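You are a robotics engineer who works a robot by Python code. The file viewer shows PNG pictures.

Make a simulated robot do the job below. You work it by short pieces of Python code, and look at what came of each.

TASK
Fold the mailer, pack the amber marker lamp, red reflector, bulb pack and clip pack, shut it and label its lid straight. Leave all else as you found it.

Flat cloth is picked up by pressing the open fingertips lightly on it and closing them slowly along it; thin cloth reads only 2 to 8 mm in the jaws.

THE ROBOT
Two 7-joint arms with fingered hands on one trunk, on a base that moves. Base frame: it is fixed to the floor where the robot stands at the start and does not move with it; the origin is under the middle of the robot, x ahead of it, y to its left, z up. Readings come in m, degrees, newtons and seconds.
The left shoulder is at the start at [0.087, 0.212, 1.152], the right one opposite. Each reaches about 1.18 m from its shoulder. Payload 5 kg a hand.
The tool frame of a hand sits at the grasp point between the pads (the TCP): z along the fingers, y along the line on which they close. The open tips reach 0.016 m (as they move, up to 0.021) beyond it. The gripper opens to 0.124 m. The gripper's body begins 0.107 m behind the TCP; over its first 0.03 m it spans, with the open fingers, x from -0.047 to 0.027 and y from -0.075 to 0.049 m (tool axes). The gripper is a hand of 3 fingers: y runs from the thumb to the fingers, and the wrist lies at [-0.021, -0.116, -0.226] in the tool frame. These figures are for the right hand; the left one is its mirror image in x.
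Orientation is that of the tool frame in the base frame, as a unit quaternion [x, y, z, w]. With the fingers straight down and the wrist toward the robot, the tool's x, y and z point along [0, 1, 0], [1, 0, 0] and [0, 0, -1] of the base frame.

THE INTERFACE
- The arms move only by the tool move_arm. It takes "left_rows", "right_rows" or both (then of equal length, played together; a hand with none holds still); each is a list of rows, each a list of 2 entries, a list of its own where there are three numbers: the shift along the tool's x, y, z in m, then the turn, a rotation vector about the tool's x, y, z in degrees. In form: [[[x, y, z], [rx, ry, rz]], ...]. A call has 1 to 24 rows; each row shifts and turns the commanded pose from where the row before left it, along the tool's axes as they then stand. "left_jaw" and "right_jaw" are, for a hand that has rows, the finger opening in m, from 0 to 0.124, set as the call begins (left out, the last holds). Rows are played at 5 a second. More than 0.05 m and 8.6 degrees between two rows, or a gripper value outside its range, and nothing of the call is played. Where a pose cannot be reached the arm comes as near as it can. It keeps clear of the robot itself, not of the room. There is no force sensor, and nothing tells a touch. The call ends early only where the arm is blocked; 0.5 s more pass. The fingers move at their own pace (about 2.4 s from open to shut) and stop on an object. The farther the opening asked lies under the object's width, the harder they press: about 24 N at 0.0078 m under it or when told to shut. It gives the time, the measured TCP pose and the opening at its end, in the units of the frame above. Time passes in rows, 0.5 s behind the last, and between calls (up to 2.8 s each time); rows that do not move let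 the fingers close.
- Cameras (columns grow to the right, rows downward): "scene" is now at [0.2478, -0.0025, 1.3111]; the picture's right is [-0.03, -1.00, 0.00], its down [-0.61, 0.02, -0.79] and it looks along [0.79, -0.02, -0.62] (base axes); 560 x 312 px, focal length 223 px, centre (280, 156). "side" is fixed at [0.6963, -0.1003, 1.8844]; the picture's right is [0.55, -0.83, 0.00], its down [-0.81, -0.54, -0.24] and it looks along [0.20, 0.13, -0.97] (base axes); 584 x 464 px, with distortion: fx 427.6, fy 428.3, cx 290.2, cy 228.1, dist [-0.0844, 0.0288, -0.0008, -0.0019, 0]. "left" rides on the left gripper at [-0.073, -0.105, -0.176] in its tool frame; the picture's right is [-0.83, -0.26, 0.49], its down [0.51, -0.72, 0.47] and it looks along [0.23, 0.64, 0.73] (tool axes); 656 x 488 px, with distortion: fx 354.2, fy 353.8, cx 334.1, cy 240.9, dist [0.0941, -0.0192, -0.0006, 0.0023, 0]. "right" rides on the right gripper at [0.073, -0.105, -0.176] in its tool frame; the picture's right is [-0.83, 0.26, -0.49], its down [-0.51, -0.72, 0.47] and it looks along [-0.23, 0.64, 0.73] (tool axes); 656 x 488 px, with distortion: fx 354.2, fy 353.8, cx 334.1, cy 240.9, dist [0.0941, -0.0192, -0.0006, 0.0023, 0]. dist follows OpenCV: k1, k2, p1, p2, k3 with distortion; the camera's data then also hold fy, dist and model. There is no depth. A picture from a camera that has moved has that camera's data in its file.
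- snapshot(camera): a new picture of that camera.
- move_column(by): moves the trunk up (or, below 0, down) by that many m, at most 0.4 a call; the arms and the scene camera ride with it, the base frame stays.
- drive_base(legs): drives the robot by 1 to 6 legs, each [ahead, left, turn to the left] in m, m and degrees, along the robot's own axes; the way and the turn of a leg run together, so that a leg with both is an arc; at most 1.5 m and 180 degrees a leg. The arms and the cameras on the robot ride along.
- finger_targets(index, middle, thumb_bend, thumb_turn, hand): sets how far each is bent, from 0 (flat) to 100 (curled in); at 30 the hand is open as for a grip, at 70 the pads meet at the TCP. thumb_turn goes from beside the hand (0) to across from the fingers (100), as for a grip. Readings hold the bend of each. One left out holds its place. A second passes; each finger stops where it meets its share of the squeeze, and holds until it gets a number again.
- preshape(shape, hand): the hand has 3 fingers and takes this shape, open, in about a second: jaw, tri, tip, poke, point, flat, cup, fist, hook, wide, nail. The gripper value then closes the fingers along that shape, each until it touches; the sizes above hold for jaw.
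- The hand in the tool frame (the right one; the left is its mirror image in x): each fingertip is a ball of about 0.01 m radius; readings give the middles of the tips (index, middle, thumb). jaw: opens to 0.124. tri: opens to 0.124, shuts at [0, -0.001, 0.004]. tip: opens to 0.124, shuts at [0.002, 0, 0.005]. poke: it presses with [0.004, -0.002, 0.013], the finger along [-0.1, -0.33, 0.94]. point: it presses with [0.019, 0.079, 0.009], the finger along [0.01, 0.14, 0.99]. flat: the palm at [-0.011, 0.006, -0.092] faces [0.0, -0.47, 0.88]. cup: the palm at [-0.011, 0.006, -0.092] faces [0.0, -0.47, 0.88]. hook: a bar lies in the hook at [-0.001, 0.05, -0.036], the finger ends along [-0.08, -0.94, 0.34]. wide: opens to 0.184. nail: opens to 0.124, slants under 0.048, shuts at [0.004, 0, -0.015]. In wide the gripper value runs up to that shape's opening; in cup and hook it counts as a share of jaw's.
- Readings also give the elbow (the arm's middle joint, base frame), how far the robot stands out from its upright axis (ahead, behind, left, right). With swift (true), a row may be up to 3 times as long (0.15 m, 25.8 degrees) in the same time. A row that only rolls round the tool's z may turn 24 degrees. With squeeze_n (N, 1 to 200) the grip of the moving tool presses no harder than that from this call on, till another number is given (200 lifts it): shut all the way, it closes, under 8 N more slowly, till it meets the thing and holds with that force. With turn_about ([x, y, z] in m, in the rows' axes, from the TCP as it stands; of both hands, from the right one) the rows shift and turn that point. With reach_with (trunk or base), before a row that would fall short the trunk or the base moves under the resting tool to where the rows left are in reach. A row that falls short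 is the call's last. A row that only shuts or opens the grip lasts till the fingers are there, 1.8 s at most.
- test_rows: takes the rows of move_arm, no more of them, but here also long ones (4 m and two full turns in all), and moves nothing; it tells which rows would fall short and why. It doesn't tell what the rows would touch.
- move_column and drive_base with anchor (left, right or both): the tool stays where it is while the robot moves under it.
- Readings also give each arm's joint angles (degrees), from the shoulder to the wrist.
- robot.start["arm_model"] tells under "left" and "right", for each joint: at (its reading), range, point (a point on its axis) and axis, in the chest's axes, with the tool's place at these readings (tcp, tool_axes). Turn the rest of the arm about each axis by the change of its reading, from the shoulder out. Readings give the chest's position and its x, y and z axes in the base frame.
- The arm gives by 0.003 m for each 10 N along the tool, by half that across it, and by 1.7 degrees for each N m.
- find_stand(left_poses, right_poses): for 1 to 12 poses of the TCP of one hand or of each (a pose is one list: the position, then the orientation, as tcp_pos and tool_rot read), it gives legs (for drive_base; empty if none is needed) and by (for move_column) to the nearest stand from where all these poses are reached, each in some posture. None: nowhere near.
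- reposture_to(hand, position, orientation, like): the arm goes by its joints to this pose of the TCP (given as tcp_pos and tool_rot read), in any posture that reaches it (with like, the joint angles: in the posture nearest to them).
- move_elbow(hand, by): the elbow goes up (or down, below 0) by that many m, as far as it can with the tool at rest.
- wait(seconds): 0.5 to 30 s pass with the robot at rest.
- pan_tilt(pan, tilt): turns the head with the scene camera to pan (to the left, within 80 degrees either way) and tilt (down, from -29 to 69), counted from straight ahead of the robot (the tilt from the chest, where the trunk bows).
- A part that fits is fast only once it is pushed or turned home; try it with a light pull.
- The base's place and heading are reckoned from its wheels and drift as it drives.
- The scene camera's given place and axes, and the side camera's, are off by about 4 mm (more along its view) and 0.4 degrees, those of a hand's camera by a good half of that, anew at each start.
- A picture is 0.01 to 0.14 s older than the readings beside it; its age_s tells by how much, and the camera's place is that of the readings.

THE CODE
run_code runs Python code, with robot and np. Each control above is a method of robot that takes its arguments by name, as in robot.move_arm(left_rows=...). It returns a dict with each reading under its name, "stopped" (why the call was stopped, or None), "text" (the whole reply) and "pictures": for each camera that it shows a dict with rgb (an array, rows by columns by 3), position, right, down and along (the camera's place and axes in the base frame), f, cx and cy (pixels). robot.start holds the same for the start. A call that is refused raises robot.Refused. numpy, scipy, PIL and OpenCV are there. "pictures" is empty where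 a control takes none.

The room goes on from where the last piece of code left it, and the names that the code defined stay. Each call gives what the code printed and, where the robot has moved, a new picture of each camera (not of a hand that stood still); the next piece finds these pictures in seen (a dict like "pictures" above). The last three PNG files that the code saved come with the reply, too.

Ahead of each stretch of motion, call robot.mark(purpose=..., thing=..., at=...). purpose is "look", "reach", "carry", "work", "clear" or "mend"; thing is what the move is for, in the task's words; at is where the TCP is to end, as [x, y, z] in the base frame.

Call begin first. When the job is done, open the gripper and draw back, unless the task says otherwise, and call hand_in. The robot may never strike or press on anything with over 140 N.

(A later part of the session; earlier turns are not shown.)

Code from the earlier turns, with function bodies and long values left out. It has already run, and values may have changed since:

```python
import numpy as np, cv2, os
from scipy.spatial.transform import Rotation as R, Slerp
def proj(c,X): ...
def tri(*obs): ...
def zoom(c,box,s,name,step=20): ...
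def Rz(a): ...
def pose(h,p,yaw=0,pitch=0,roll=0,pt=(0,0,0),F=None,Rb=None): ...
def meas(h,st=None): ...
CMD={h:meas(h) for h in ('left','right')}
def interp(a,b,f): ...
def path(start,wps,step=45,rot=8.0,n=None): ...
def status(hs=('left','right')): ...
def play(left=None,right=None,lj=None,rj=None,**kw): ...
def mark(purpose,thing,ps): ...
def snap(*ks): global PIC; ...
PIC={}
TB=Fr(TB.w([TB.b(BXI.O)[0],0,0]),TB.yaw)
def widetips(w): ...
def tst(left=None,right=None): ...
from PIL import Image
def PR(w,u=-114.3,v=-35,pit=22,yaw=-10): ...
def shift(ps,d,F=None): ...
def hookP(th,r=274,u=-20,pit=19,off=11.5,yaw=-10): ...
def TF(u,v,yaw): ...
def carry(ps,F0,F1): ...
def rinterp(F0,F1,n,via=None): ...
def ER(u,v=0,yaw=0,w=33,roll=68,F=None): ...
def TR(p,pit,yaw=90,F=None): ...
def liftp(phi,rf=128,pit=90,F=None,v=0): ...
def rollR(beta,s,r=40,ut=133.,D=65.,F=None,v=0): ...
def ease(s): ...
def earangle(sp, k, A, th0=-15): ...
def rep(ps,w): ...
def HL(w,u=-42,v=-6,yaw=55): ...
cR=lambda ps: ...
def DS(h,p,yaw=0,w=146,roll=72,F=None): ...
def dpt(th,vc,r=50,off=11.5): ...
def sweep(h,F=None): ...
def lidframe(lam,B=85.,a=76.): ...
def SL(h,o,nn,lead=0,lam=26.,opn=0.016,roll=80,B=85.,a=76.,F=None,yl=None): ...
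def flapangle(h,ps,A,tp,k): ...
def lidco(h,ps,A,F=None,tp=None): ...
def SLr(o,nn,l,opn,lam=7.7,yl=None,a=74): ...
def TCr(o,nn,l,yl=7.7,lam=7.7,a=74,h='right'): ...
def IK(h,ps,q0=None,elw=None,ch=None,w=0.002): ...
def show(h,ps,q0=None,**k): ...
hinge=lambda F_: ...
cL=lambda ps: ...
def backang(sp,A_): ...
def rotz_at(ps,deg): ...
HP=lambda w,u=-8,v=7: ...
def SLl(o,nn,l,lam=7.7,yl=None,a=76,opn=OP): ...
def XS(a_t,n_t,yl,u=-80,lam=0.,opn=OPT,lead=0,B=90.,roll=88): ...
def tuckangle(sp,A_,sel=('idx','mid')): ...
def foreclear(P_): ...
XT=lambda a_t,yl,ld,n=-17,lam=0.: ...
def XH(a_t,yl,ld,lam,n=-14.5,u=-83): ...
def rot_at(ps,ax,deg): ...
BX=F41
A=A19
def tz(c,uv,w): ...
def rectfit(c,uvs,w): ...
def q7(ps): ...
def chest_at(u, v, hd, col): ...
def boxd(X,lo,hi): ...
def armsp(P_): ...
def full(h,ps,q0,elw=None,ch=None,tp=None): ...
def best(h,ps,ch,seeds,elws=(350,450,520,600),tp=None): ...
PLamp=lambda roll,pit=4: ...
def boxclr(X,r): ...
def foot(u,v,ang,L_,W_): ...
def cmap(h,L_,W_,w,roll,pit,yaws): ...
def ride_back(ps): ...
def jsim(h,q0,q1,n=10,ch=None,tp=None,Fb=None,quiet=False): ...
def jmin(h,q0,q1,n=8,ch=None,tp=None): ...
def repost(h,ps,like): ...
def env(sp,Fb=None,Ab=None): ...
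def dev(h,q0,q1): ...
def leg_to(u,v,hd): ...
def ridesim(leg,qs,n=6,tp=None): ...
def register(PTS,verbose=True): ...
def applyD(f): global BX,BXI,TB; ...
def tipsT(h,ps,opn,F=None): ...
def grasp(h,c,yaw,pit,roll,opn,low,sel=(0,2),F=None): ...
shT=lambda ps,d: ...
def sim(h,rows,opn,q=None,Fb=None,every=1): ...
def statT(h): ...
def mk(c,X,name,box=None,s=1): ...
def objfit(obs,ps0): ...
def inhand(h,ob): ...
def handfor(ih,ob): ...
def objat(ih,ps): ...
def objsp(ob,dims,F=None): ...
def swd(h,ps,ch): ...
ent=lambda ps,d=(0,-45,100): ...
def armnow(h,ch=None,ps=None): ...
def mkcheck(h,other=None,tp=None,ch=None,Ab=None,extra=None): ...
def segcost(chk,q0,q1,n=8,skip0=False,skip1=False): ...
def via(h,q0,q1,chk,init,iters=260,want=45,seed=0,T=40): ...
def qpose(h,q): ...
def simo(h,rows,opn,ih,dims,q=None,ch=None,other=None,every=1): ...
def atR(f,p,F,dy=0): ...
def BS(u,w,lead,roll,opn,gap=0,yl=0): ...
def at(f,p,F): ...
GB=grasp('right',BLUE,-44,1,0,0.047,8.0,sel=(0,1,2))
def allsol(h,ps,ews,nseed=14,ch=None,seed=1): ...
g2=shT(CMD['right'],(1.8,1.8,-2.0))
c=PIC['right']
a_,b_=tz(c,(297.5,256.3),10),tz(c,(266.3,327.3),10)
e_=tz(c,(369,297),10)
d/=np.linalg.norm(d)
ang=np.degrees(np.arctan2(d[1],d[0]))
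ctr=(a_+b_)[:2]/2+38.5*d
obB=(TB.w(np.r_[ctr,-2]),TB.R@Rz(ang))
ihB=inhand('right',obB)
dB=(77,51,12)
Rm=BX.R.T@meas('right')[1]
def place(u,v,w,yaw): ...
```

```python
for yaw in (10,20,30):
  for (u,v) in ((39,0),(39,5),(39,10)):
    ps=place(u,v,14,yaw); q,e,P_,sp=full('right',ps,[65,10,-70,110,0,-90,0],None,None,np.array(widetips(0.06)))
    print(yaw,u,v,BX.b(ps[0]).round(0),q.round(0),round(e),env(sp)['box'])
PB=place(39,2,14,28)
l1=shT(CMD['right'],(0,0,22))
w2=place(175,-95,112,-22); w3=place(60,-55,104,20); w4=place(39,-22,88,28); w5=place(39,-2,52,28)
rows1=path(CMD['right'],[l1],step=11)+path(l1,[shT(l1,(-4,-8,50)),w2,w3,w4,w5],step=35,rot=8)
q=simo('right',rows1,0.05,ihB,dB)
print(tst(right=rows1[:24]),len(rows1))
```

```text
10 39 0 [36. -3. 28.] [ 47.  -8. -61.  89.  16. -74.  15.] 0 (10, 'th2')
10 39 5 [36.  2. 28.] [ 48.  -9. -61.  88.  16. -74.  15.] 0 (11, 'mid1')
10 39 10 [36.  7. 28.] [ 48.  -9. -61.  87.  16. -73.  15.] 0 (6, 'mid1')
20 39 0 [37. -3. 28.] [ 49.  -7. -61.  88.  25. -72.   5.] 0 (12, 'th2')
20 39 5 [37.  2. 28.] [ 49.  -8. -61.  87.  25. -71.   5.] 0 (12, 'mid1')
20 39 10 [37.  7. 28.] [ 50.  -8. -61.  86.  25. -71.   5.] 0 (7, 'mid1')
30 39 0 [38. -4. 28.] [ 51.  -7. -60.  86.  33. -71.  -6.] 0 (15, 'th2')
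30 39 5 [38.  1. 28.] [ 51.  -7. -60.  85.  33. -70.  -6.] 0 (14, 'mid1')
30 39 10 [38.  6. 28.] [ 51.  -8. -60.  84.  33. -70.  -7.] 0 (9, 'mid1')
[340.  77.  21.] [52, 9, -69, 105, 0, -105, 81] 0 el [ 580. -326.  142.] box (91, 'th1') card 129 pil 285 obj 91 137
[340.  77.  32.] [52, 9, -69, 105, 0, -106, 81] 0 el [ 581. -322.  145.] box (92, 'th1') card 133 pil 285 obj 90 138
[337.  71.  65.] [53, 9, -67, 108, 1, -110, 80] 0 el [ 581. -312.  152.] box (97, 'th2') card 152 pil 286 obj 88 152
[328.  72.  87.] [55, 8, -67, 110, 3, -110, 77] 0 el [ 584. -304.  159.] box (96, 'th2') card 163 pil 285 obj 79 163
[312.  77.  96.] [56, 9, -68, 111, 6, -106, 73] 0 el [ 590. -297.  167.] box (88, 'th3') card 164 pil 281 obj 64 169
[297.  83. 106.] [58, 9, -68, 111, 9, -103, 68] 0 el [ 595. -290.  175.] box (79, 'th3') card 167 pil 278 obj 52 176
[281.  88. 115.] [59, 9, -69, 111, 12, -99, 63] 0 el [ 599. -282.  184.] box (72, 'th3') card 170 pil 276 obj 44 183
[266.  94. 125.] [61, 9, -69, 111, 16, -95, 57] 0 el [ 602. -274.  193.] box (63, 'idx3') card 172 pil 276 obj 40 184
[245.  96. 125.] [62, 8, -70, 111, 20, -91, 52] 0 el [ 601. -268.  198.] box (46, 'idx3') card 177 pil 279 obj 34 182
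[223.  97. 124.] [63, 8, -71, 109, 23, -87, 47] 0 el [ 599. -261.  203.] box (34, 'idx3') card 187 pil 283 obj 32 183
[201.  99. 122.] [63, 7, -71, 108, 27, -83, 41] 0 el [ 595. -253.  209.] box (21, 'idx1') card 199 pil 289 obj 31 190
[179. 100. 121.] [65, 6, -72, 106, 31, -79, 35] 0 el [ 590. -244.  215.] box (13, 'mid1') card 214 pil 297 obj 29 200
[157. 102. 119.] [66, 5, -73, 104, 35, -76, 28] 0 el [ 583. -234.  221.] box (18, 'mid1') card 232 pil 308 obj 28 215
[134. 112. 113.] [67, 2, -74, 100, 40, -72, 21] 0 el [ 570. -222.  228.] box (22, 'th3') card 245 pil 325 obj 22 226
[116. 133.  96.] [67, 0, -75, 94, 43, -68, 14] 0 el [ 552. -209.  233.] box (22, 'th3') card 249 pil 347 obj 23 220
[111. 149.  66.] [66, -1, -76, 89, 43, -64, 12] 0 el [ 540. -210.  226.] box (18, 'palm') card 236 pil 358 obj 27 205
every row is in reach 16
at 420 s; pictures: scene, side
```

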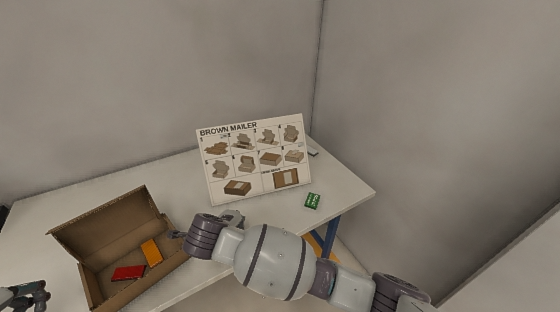

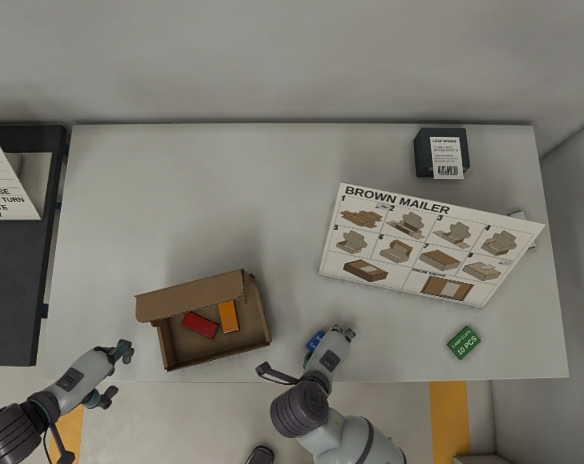

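```python
mark('carry','bulb pack',PB)
play(right=path(CMD['right'],[l1],step=8))
statT('right'); snap('right'); zoom(PIC['right'],(220,200,460,440),4,'a.png',20)
```

```text
right tcp [340.6  77.5  30.9] err [ 1.   0.7 -1. ] w 0.0456 [56.0, 56.0, 56.0, 100.0] elb [ 579. -323.  145.] q [  52.    9.  -68.  105.   -0. -106.   81.] tips [[356.7, 106.4, 26.7], [374.3, 89.6, 26.9], [317.0, 53.2, 26.9]]
at 421 s; pictures: scene, right, side, a.png
```

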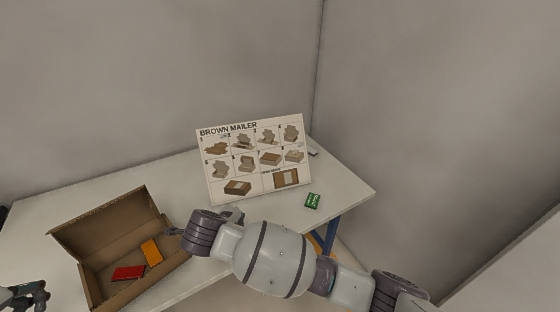

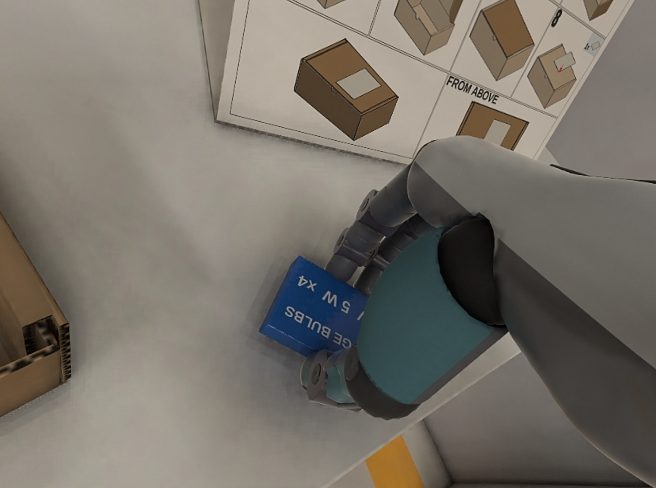

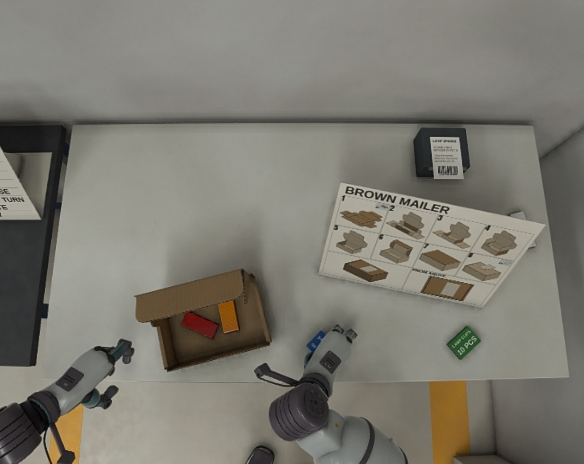

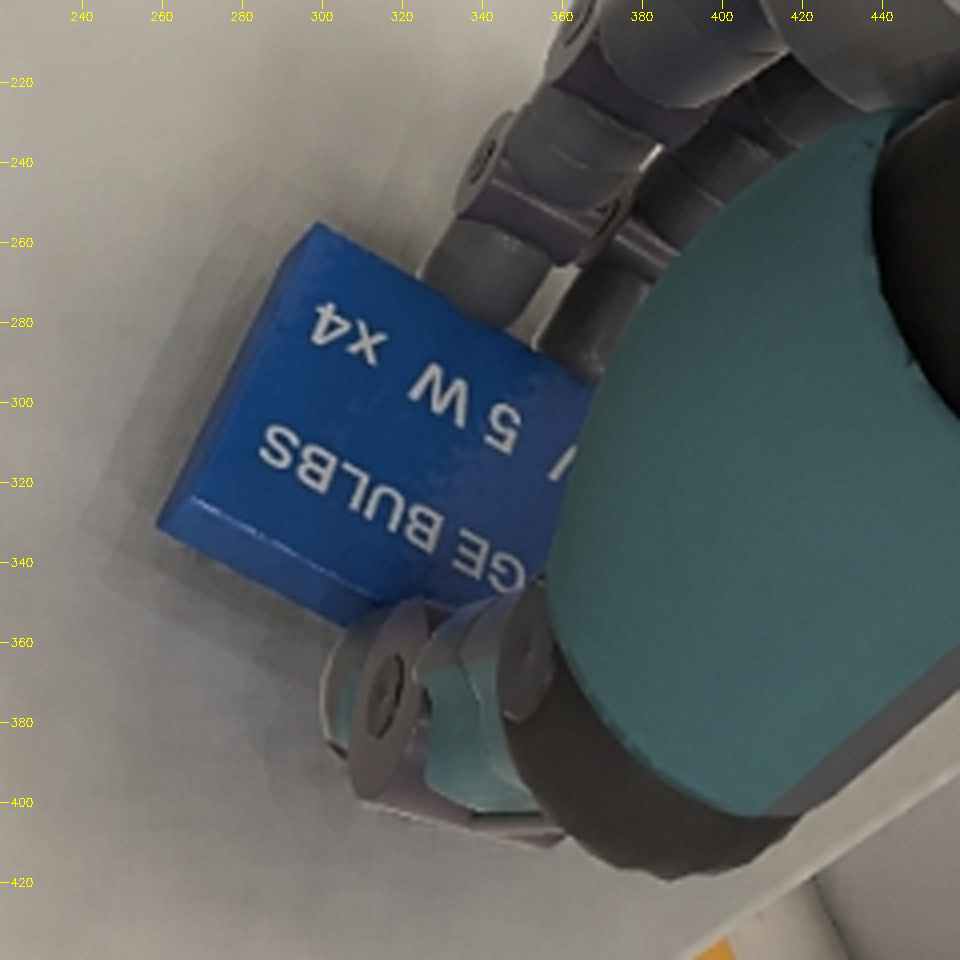

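```python
w2=place(175,-105,108,-22); w3=place(62,-64,102,20); w4=place(39,-24,88,28); w5=place(39,-1,42,28)
rows1=path(CMD['right'],[shT(l1,(-4,-10,46)),w2,w3,w4,w5],step=35,rot=8)
q=simo('right',rows1,0.05,ihB,dB,every=2)
play(right=rows1)
status(['right']); snap(); zoom(PIC['right'],(200,180,480,460),3,'a.png',20); zoom(PIC['left'],(330,60,560,260),4,'b.png',20)
```

```text
[337.  69.  66.] [53, 9, -67, 109, 0, -110, 80] 0 el [ 581. -314.  151.] box (97, 'th2') card 154 pil 286 obj 88 154
[310.  73.  94.] [56, 9, -68, 112, 6, -106, 72] 0 el [ 592. -301.  166.] box (89, 'th3') card 167 pil 278 obj 63 172
[280.  81. 114.] [59, 10, -69, 113, 13, -98, 62] 0 el [ 603. -287.  183.] box (69, 'idx3') card 176 pil 271 obj 44 189
[241.  87. 121.] [61, 9, -70, 112, 20, -90, 51] 0 el [ 605. -273.  196.] box (38, 'idx3') card 184 pil 273 obj 30 187
[197.  91. 119.] [63, 7, -72, 109, 27, -82, 39] 0 el [ 599. -257.  208.] box (28, 'mid3') card 207 pil 285 obj 27 196
[152.  94. 116.] [65, 5, -74, 104, 37, -74, 26] 0 el [ 586. -235.  222.] box (29, 'mid1') card 240 pil 305 obj 25 223
[115. 135.  87.] [67, 0, -75, 93, 43, -67, 14] 0 el [ 551. -210.  231.] box (18, 'th3') card 246 pil 347 obj 23 216
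[111. 150.  56.] [66, -1, -76, 88, 43, -63, 12] 0 el [ 539. -211.  224.] box (17, 'palm') card 234 pil 358 obj 27 202
right tcp [37.6 -4.  56.9] err [0.2 0.8 0.6] [-0.2 -0.3  0. ] w 0.0456 wide [56.0, 56.0, 56.0, 100.0] elb [ 360. -460.  229.] q [ 66.  -2. -77.  88.  43. -63.  12.]
   tips [[15.2, 20.3, 52.2], [36.8, 31.7, 52.4], [53.5, -34.0, 53.7]]
at 424 s; pictures: scene, right, side, a.png, b.png
```

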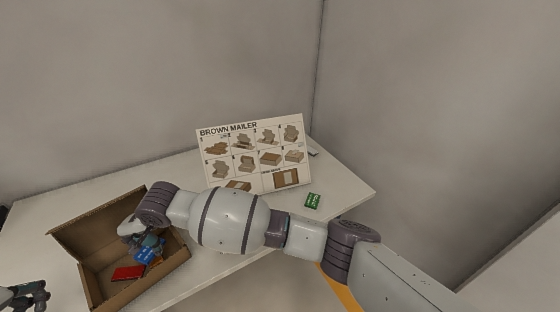

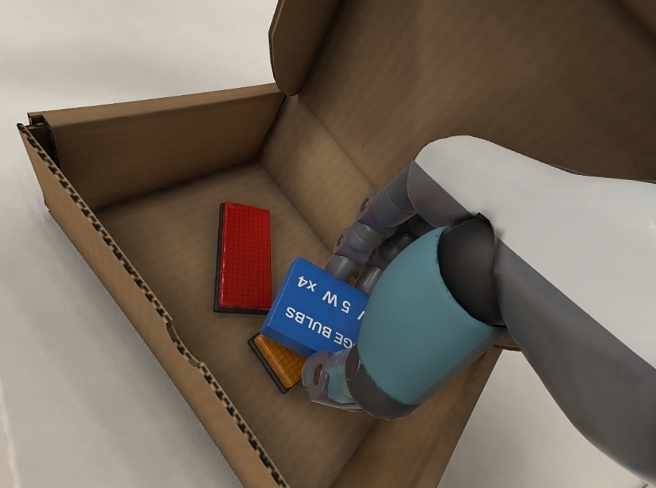

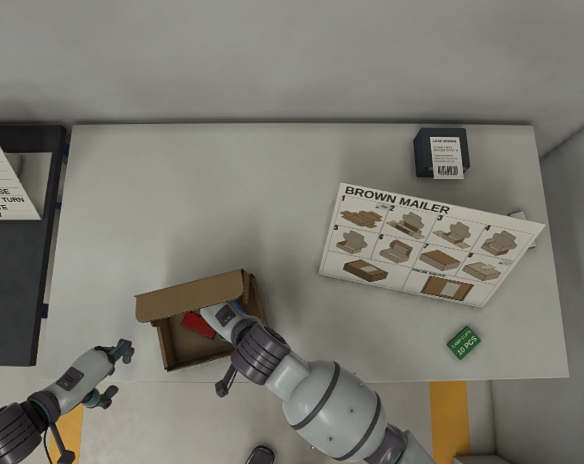

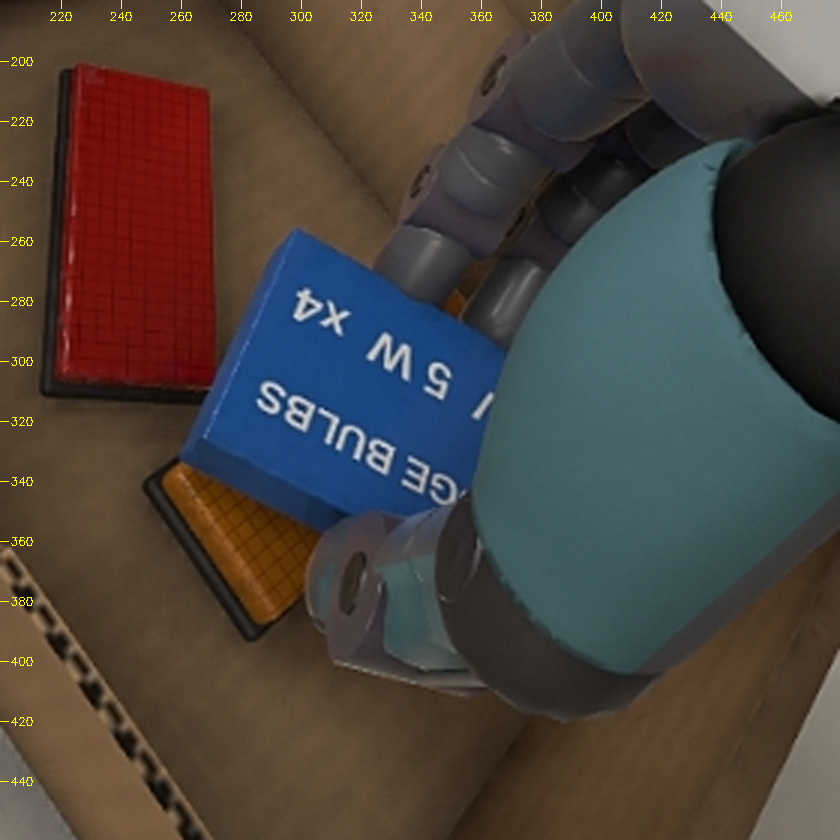

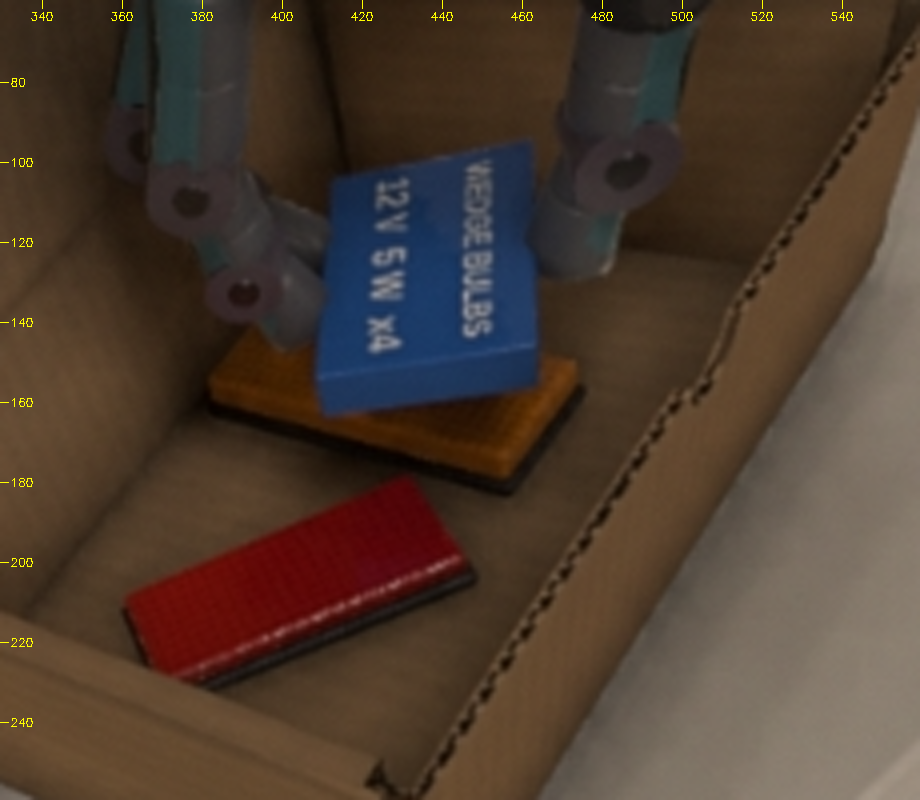

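```python
cR_=PIC['right']; cL_=PIC['left']
for nm,a,b in [('blue topA',(298.5,256),(408.3,153)),('blue topB',(267.5,324.5),(463.3,145.3)),('blue botB',(259.5,331),(464,155.5)),('lamp bot FL',(247,341),(457,183)),('lamp bot FR',(283,393.5),(475.5,159)),('lamp top FL',(257,337),(455,173)),('lamp top FR',(288,385),(472.5,150.5)),('red bot',(213,311),(448,204)) ]:
    X,res=tri((cR_,a),(cL_,b)); print(nm,BX.b(X).round(1),np.round(np.array(res)*1000,1))
```

```text
blue topA [-7.7  2.1 54.9] [0.1 0.1]
blue topB [ 15.  -43.3  55.6] [0.6 0.6]
blue botB [ 14.8 -43.4  43.1] [0.8 0.8]
lamp bot FL [ 13.8 -34.9   2.6] [0.5 0.5]
lamp bot FR [ 54.7 -35.   -0.4] [0.9 0.9]
lamp top FL [ 15.9 -32.8  14.5] [0. 0.]
lamp top FR [ 51.  -34.6  14.7] [0.1 0.1]
red bot [-15.4 -40.3   1.9] [0.1 0.1]
at 424 s; pictures: none, as the robot has not moved
```

```python
pd=shift(CMD['right'],(-1.5,2.5,-28.5))
play(right=[interp(CMD['right'],pd,f) for f in (0.5,0.85,1.0)])
status(['right'])
mark('clear','bulb pack',shift(pd,(0,-25,70)))
play(right=[pd,pd],rj=0.06,squeeze_n=200)
status(['right']); snap('left','right'); zoom(PIC['left'],(330,60,560,260),4,'b.png',20)
```

```text
right tcp [34.9 -1.6 32.8] err [-1.   0.7  5. ] [-0.2  0.   0. ] w 0.0456 wide [56.0, 55.0, 55.0, 100.0] elb [ 355. -463.  221.] q [ 65.  -2. -78.  86.  42. -61.  11.]
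   tips [[12.5, 22.7, 28.3], [33.1, 35.7, 28.7], [50.8, -31.6, 29.5]]
right tcp [34.8 -2.9 29.6] err [-1.1 -0.6  1.8] [ 0.2  0.  -0.1] w 0.061 wide [51.0, 50.0, 50.0, 100.0] elb [ 355. -464.  219.] q [ 65.  -2. -78.  86.  42. -60.  12.]
   tips [[8.5, 28.5, 24.9], [29.4, 41.0, 26.7], [54.1, -39.0, 25.5]]
at 427 s; pictures: scene, right, side, b.png
```

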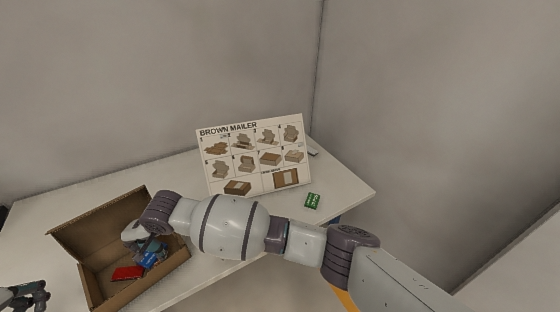

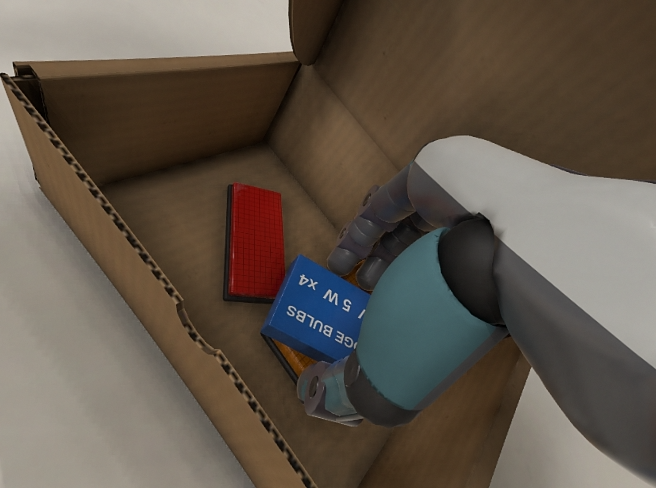

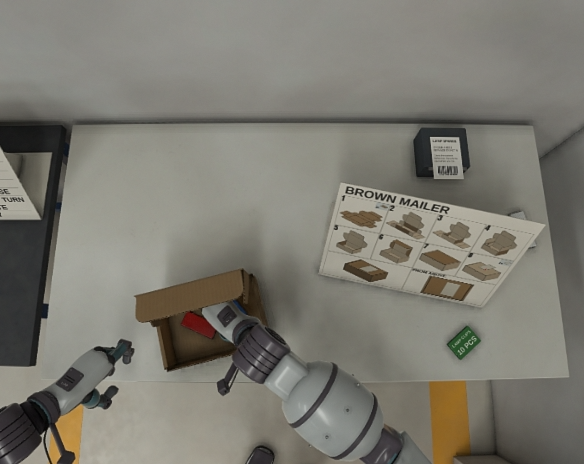

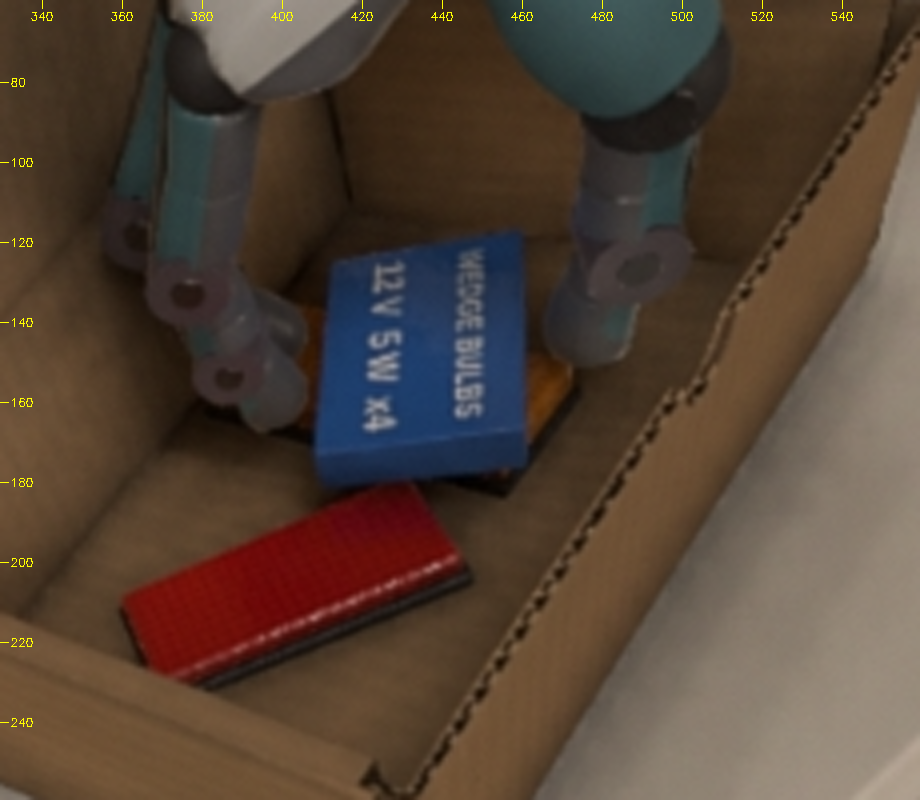

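```python
GG=grasp('right',(680,90),39.2,0,0,0.064,8.2,sel=(0,1,2)); print(TB.b(GG[0]),tipsT('right',GG,0.064).round(1))
GG=grasp('right',(680,90),39.2,0,0,0.064,8.2); print(TB.b(GG[0]),tipsT('right',GG,0.064).round(1), np.degrees(np.arctan2(*(TB.R.T@GB[1])[[1,0],1])), (TB.R.T@GB[1])[:,2])
hovG=shT(GG,(0,0,45))
e1=shift(CMD['right'],(0,-3,30)); e2=shift(CMD['right'],(2,-22,72)); e3=shift(CMD['right'],(30,-55,92)); e4=pose('right',(300,70,125),40,F=TB); e5=shT(hovG,(-70,-25,35))
rows2=path(CMD['right'],[e1,e2,e3],step=30)+path(e3,[e4,e5,hovG],step=46)
q=simo('right',rows2,0.064,None,None)
print(tst(right=rows2),len(rows2))
```

```text
[678.389   89.0087  13.2   ] [[645.3 116.2   8.2]
 [664.2 131.7   8.2]
 [705.3  56.1   9.7]]
[683.1355  92.8799  13.2   ] [[650.  120.1   8.2]
 [669.  135.5   8.2]
 [710.   59.9   9.7]] 46.00000000000001 [ 0.0121  0.0126 -0.9998]
[110. 149.  52.] [66, -1, -77, 88, 43, -63, 12] 0 el [ 540. -210.  227.] box (14, 'th2') card 234 pil 357 
[113. 141.  75.] [67, -1, -76, 91, 44, -65, 13] 0 el [ 548. -208.  233.] box (13, 'th2') card 242 pil 351 
[116. 132.  98.] [68, 0, -76, 94, 44, -67, 15] 0 el [ 556. -207.  239.] box (17, 'th3') card 252 pil 343 
[134. 119. 109.] [68, 3, -75, 97, 45, -68, 15] 0 el [ 575. -215.  240.] box (20, 'th3') card 246 pil 323 
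[152. 106. 120.] [69, 5, -74, 101, 46, -70, 16] 0 el [ 594. -223.  242.] box (28, 'mid1') card 241 pil 302 
[196.  95. 121.] [69, 10, -73, 104, 47, -70, 15] 0 el [ 629. -245.  243.] box (19, 'mid1') card 215 pil 261 
[241.  84. 123.] [68, 15, -72, 107, 49, -69, 13] 0 el [ 663. -269.  246.] box (32, 'idx3') card 197 pil 221 
[285.  74. 124.] [68, 20, -70, 110, 51, -69, 11] 0 el [ 694. -294.  252.] box (50, 'idx3') card 187 pil 183 
[330.  70. 122.] [68, 24, -69, 110, 54, -67, 8] 0 el [ 721. -319.  258.] box (86, 'idx3') card 179 pil 149 
[376.  69. 117.] [68, 28, -68, 110, 58, -66, 4] 0 el [ 743. -343.  265.] box (125, 'idx2') card 169 pil 121 
[422.  69. 113.] [68, 32, -66, 108, 61, -64, -1] 0 el [ 762. -366.  273.] box (166, 'idx2') card 158 pil 99 
[467.  69. 108.] [68, 35, -65, 107, 65, -62, -6] 0 el [ 778. -387.  281.] box (210, 'idx2') card 148 pil 82 
[513.  69. 103.] [67, 38, -64, 104, 69, -61, -11] 0 el [ 791. -406.  288.] box (254, 'idx2') card 137 pil 69 
[558.  68.  99.] [67, 40, -63, 101, 73, -60, -17] 0 el [ 801. -423.  295.] box (298, 'idx1') card 127 pil 59 
[604.  68.  94.] [67, 42, -61, 98, 77, -60, -23] 0 el [ 809. -436.  301.] box (342, 'idx1') card 116 pil 51 
[644.  79.  78.] [67, 42, -60, 92, 80, -59, -30] 0 el [ 808. -434.  300.] box (379, 'idx1') card 91 pil 52 
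[683.  93.  58.] [67, 41, -60, 85, 83, -59, -37] 0 el [ 803. -425.  297.] box (417, 'idx1') card 62 pil 57 
every row is in reach 17
at 427 s; pictures: scene, side
```

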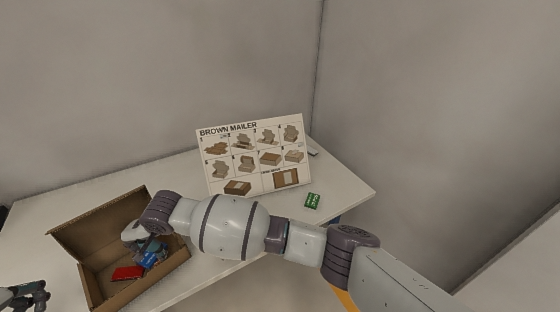

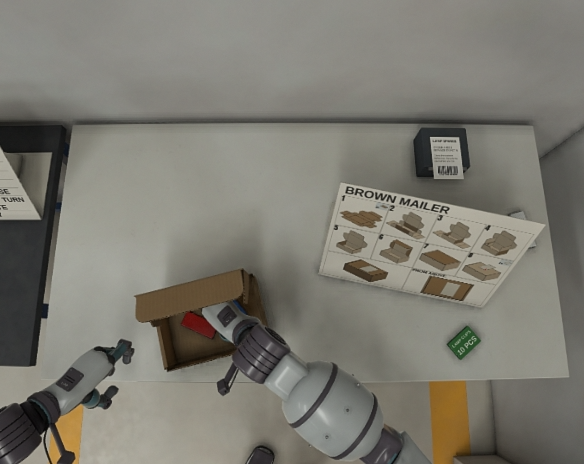

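```python
GG=pose('right',(680,90,12.5),39.2,1,F=TB); print(tipsT('right',GG,0.064).round(1))
hovG=shT(GG,(0,0,45)); e3=shift(CMD['right'],(30,-60,94)); e4=pose('right',(300,62,122),40,F=TB); e5=shT(hovG,(-70,-15,25))
rows2=path(CMD['right'],[e1,e2,e3],step=30)+path(e3,[e4,e5,hovG],step=46)
play(right=rows2[:5])
mark('reach','clip pack',GG)
play(right=rows2[5:11],rj=0.064)
statT('right'); q=simo('right',rows2[11:],0.064,None,None)
```

```text
[[646.8 117.2   8.2]
 [665.8 132.7   8.2]
 [706.8  57.1   8.3]]
right tcp [419.1  66.4 108.3] err [ 1.9 -0.5  1.2] w 0.0633 [49.0, 49.0, 51.0, 100.0] elb [ 763. -367.  268.] q [ 67.  32. -67. 109.  61. -63.  -1.] tips [[386.5, 92.4, 103.7], [404.9, 109.1, 103.8], [447.2, 33.3, 103.9]]
[462.  69. 101.] [67, 35, -65, 107, 64, -61, -6] 0 el [ 777. -388.  276.] box (203, 'idx2') card 146 pil 83 
[507.  71.  96.] [67, 37, -64, 104, 68, -60, -11] 0 el [ 789. -405.  283.] box (247, 'idx2') card 133 pil 71 
[551.  73.  90.] [67, 40, -63, 101, 72, -59, -17] 0 el [ 798. -420.  289.] box (290, 'idx1') card 120 pil 62 
[596.  74.  84.] [67, 41, -62, 97, 76, -58, -23] 0 el [ 805. -432.  294.] box (333, 'idx1') card 107 pil 55 
[638.  81.  72.] [66, 42, -60, 92, 80, -58, -30] 0 el [ 807. -435.  295.] box (374, 'idx1') card 88 pil 53 
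[680.  90.  57.] [66, 41, -59, 86, 84, -58, -37] 0 el [ 805. -431.  295.] box (414, 'idx1') card 65 pil 55
at 430 s; pictures: scene, right, side
```

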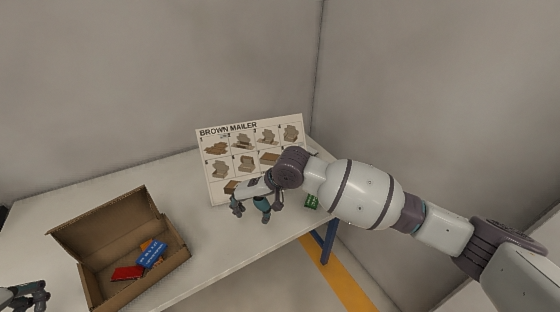

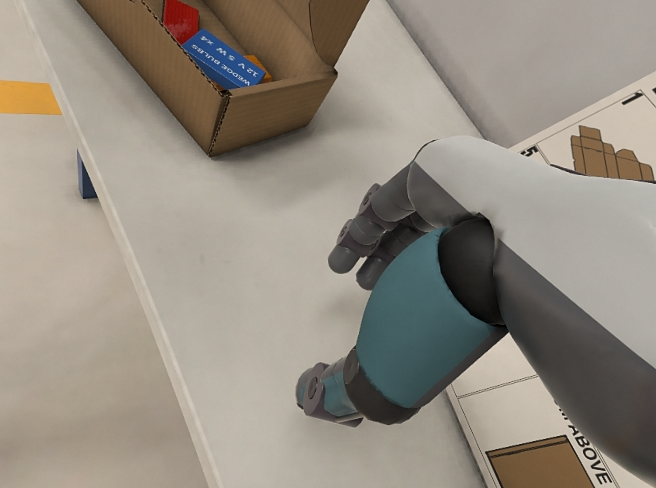

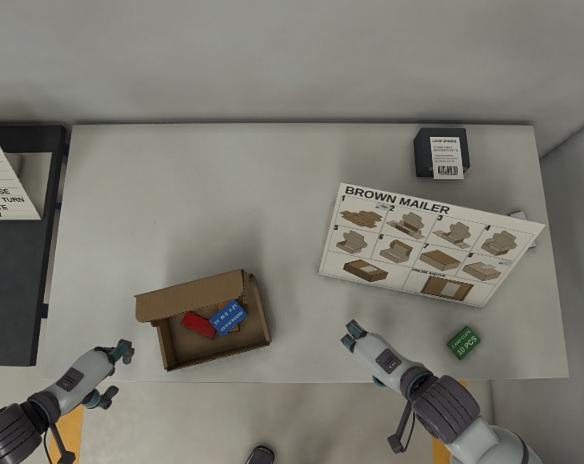

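```python
snap('scene'); c=PIC['scene']
X=np.array([TB.w((935,-385,w)) for w in np.linspace(-700,500,13)]); print(proj(c,X).round(0).tolist())
im=zoom(c,(380,160,560,312),5,'t.jpg',20); q=(proj(c,X)-[380,160]+.5)*5
cv2.polylines(im,[np.int32(q)],False,(0,255,0),1); Image.fromarray(im).save('a.png')
```

```text
[[400.0, 343.0], [407.0, 337.0], [415.0, 331.0], [424.0, 323.0], [434.0, 315.0], [446.0, 305.0], [460.0, 293.0], [477.0, 279.0], [497.0, 262.0], [522.0, 242.0], [553.0, 216.0], [593.0, 183.0], [648.0, 138.0]]
at 430 s; pictures: a.png
```

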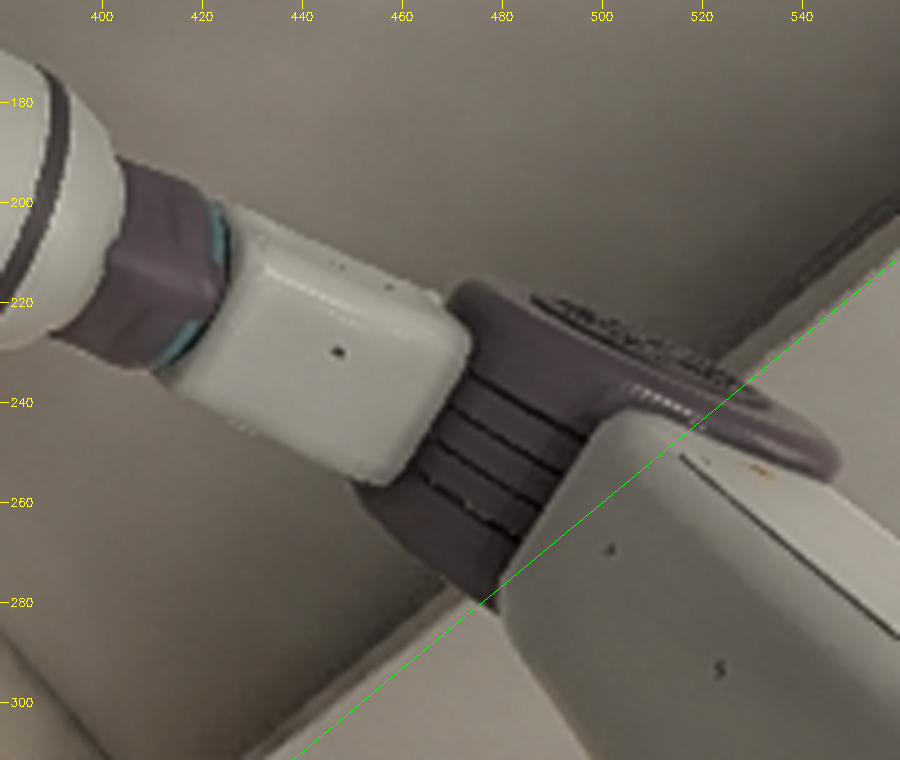

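```python
play(right=rows2[11:])
statT('right'); snap('right'); zoom(PIC['right'],(220,250,400,430),5,'a.png',10)
```

```text
right tcp [682.6  90.   56.1] err [ 2.6 -0.  -1.4] w 0.0633 [49.0, 49.0, 51.0, 100.0] elb [ 807. -428.  300.] q [ 67.  41. -61.  85.  84. -58. -37.] tips [[650.1, 116.3, 51.7], [668.6, 132.8, 51.8], [710.3, 56.7, 51.5]]
at 432 s; pictures: scene, right, side, a.png
```

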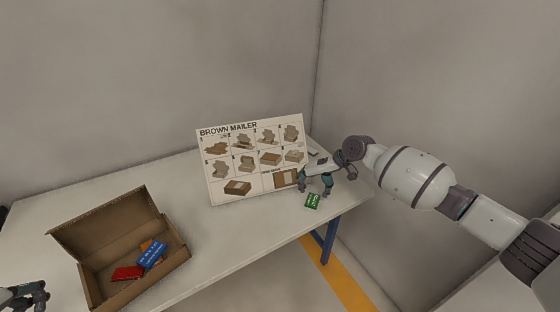

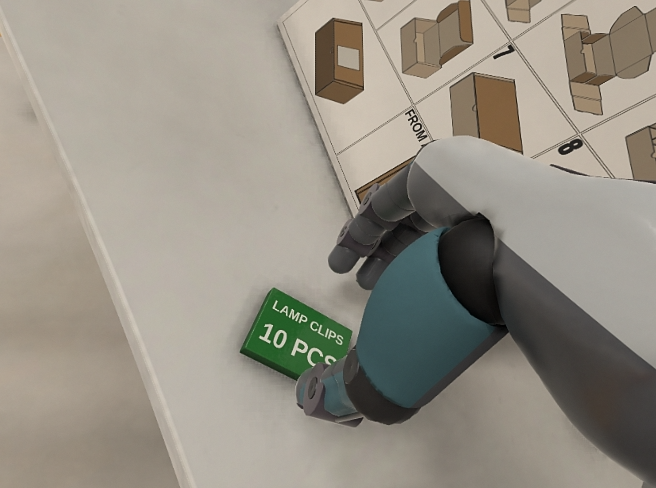

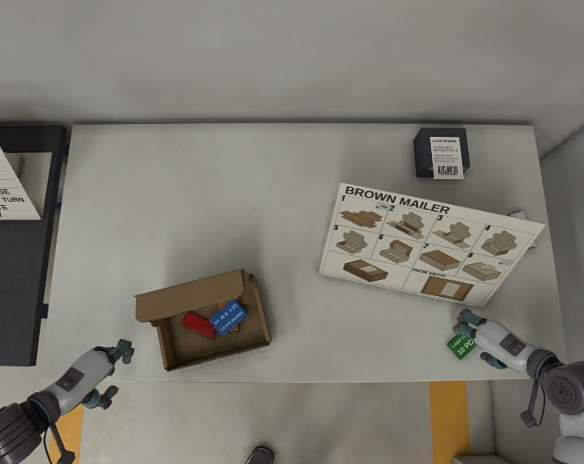

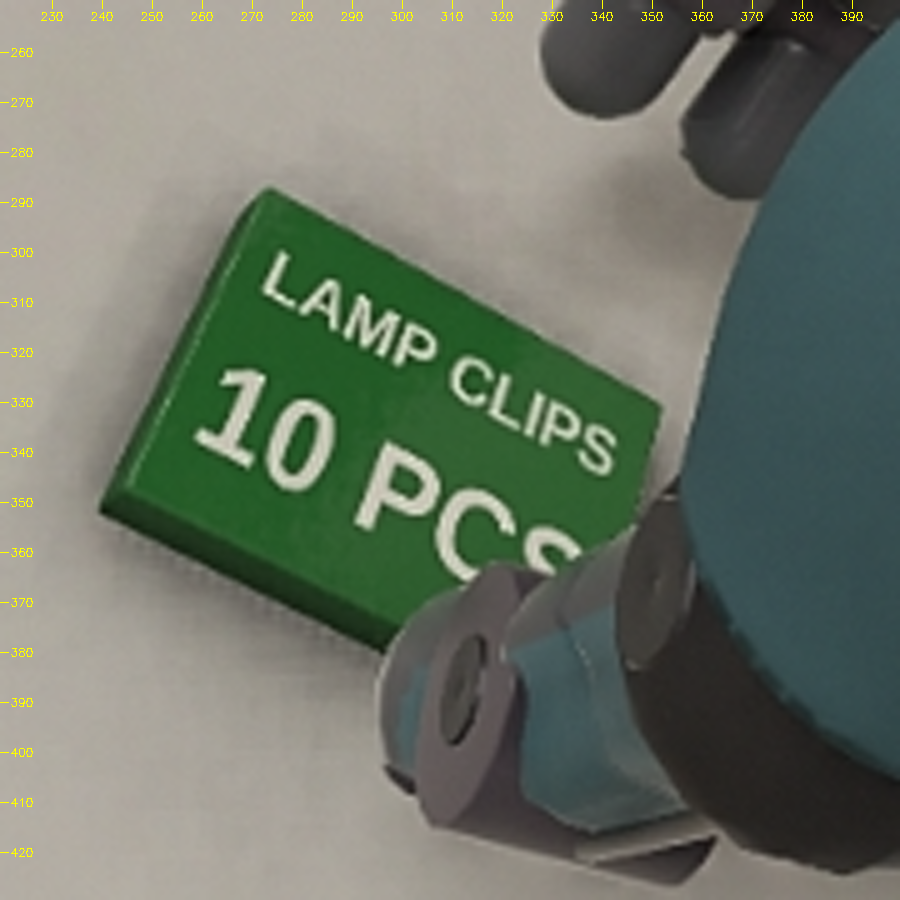

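```python
statT('right')
snap('right'); c=PIC['right']
bot=[tz(c,uv,-2) for uv in [(239.3,351.7),(267.5,292.5),(296,380)]]; print(np.round(bot,1).tolist())
for w in (6,7,8,9,10):
    print(w,[np.round(tz(c,uv,w),1).tolist() for uv in [(244.2,346.8),(273,286.8),(352,330.8),(300,374.8)]])
```

```text
right tcp [682.6  90.   56.1] err [ 2.6 -0.  -1.4] w 0.0633 [49.0, 49.0, 51.0, 100.0] elb [ 807. -428.  300.] q [ 67.  41. -61.  85.  84. -58. -37.] tips [[650.1, 116.3, 51.7], [668.6, 132.8, 51.8], [710.3, 56.7, 51.5]]
[[671.7, 51.1, -2.0], [642.0, 87.5, -2.0], [705.2, 78.1, -2.0]]
6 [[671.1, 52.1, 6.0], [641.3, 89.1, 6.0], [695.8, 133.2, 6.0], [703.4, 78.2, 6.0]]
7 [[671.2, 51.7, 7.0], [641.6, 88.6, 7.0], [695.8, 132.5, 7.0], [703.3, 77.7, 7.0]]
8 [[671.3, 51.3, 8.0], [641.8, 88.0, 8.0], [695.7, 131.7, 8.0], [703.3, 77.2, 8.0]]
9 [[671.4, 50.9, 9.0], [642.1, 87.4, 9.0], [695.7, 131.0, 9.0], [703.3, 76.7, 9.0]]
10 [[671.5, 50.5, 10.0], [642.3, 86.9, 10.0], [695.7, 130.2, 10.0], [703.2, 76.2, 10.0]]
at 432 s; pictures: none, as the robot has not moved
```

```python
g=shT(GG,(1.8,1.6,-2.0))
play(right=[interp(CMD['right'],g,f) for f in (0.42,0.78,0.94,1.0)])
statT('right'); snap('right'); zoom(PIC['right'],(220,200,460,440),4,'a.png',20)
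```

```text
right tcp [682.9  91.8  12.9] err [1.1 0.2 2.4] w 0.064 [49.0, 49.0, 49.0, 100.0] elb [ 793. -424.  281.] q [ 65.  40. -61.  82.  84. -56. -40.] tips [[650.6, 118.2, 8.4], [669.1, 134.7, 8.5], [710.6, 58.4, 8.4]]
at 433 s; pictures: scene, right, side, a.png
```

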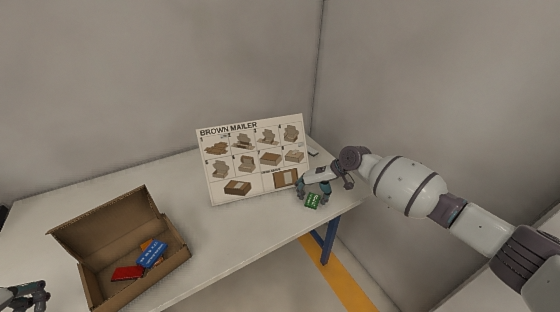

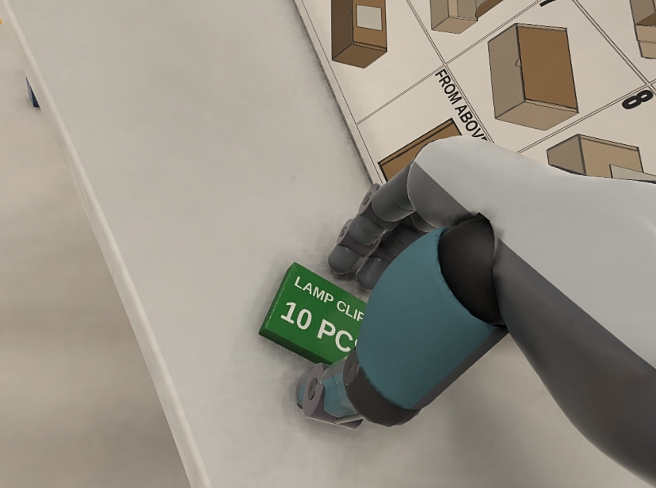

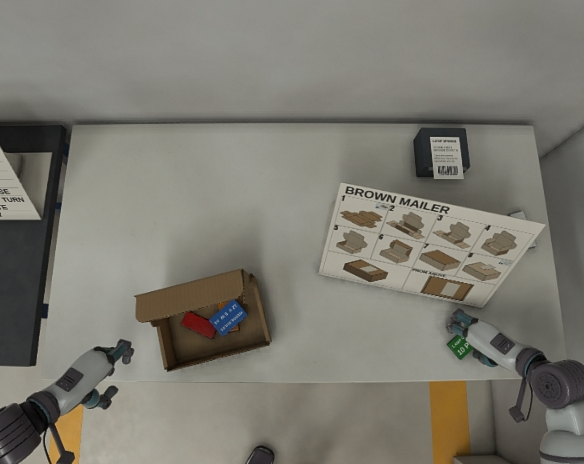

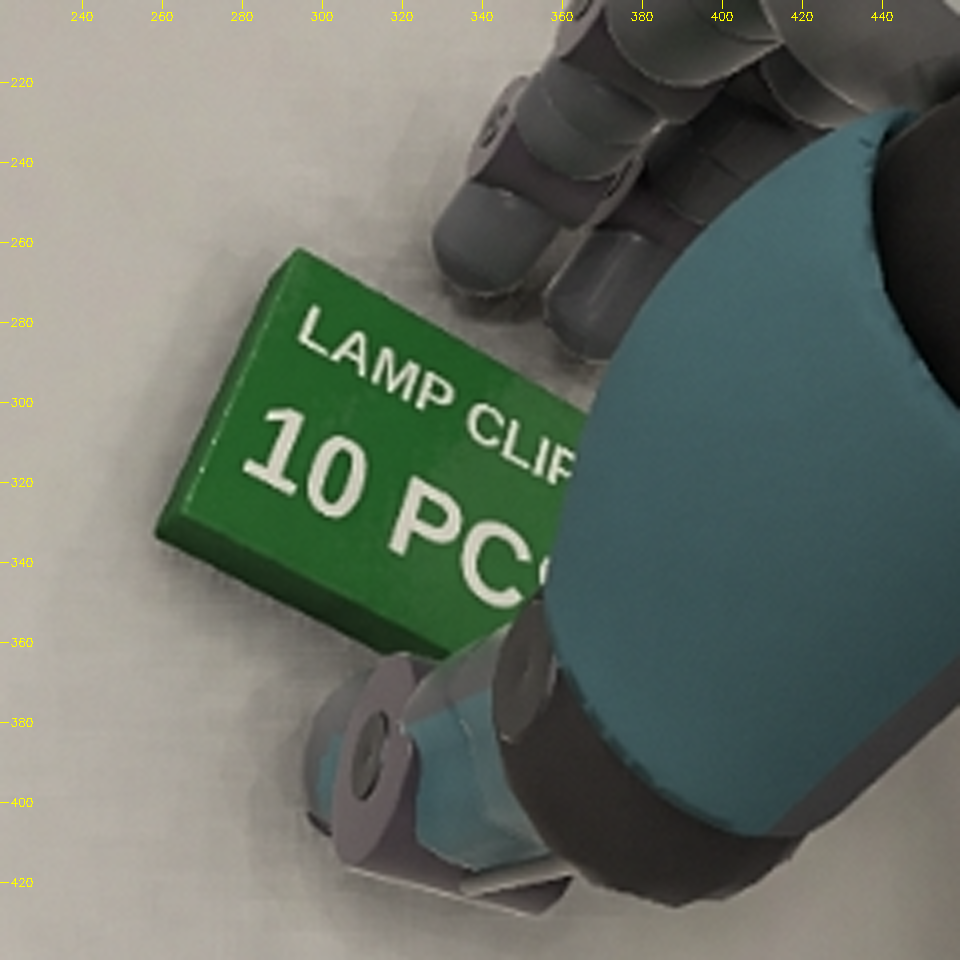

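```python
g2=shT(CMD['right'],(0,0,-1.0))
play(right=[g2],rj=0.0,squeeze_n=10)
statT('right'); snap('right'); zoom(PIC['right'],(220,200,460,440),4,'a.png',20)
```

```text
right tcp [682.5  92.6  13.7] err [0.7 1.  4.2] w 0.0567 [53.0, 53.0, 52.0, 100.0] elb [ 796. -426.  282.] q [ 65.  40. -61.  82.  84. -56. -40.] tips [[653.6, 115.5, 8.4], [671.8, 130.5, 9.1], [709.0, 60.1, 9.8]]
at 434 s; pictures: scene, right, side, a.png
```

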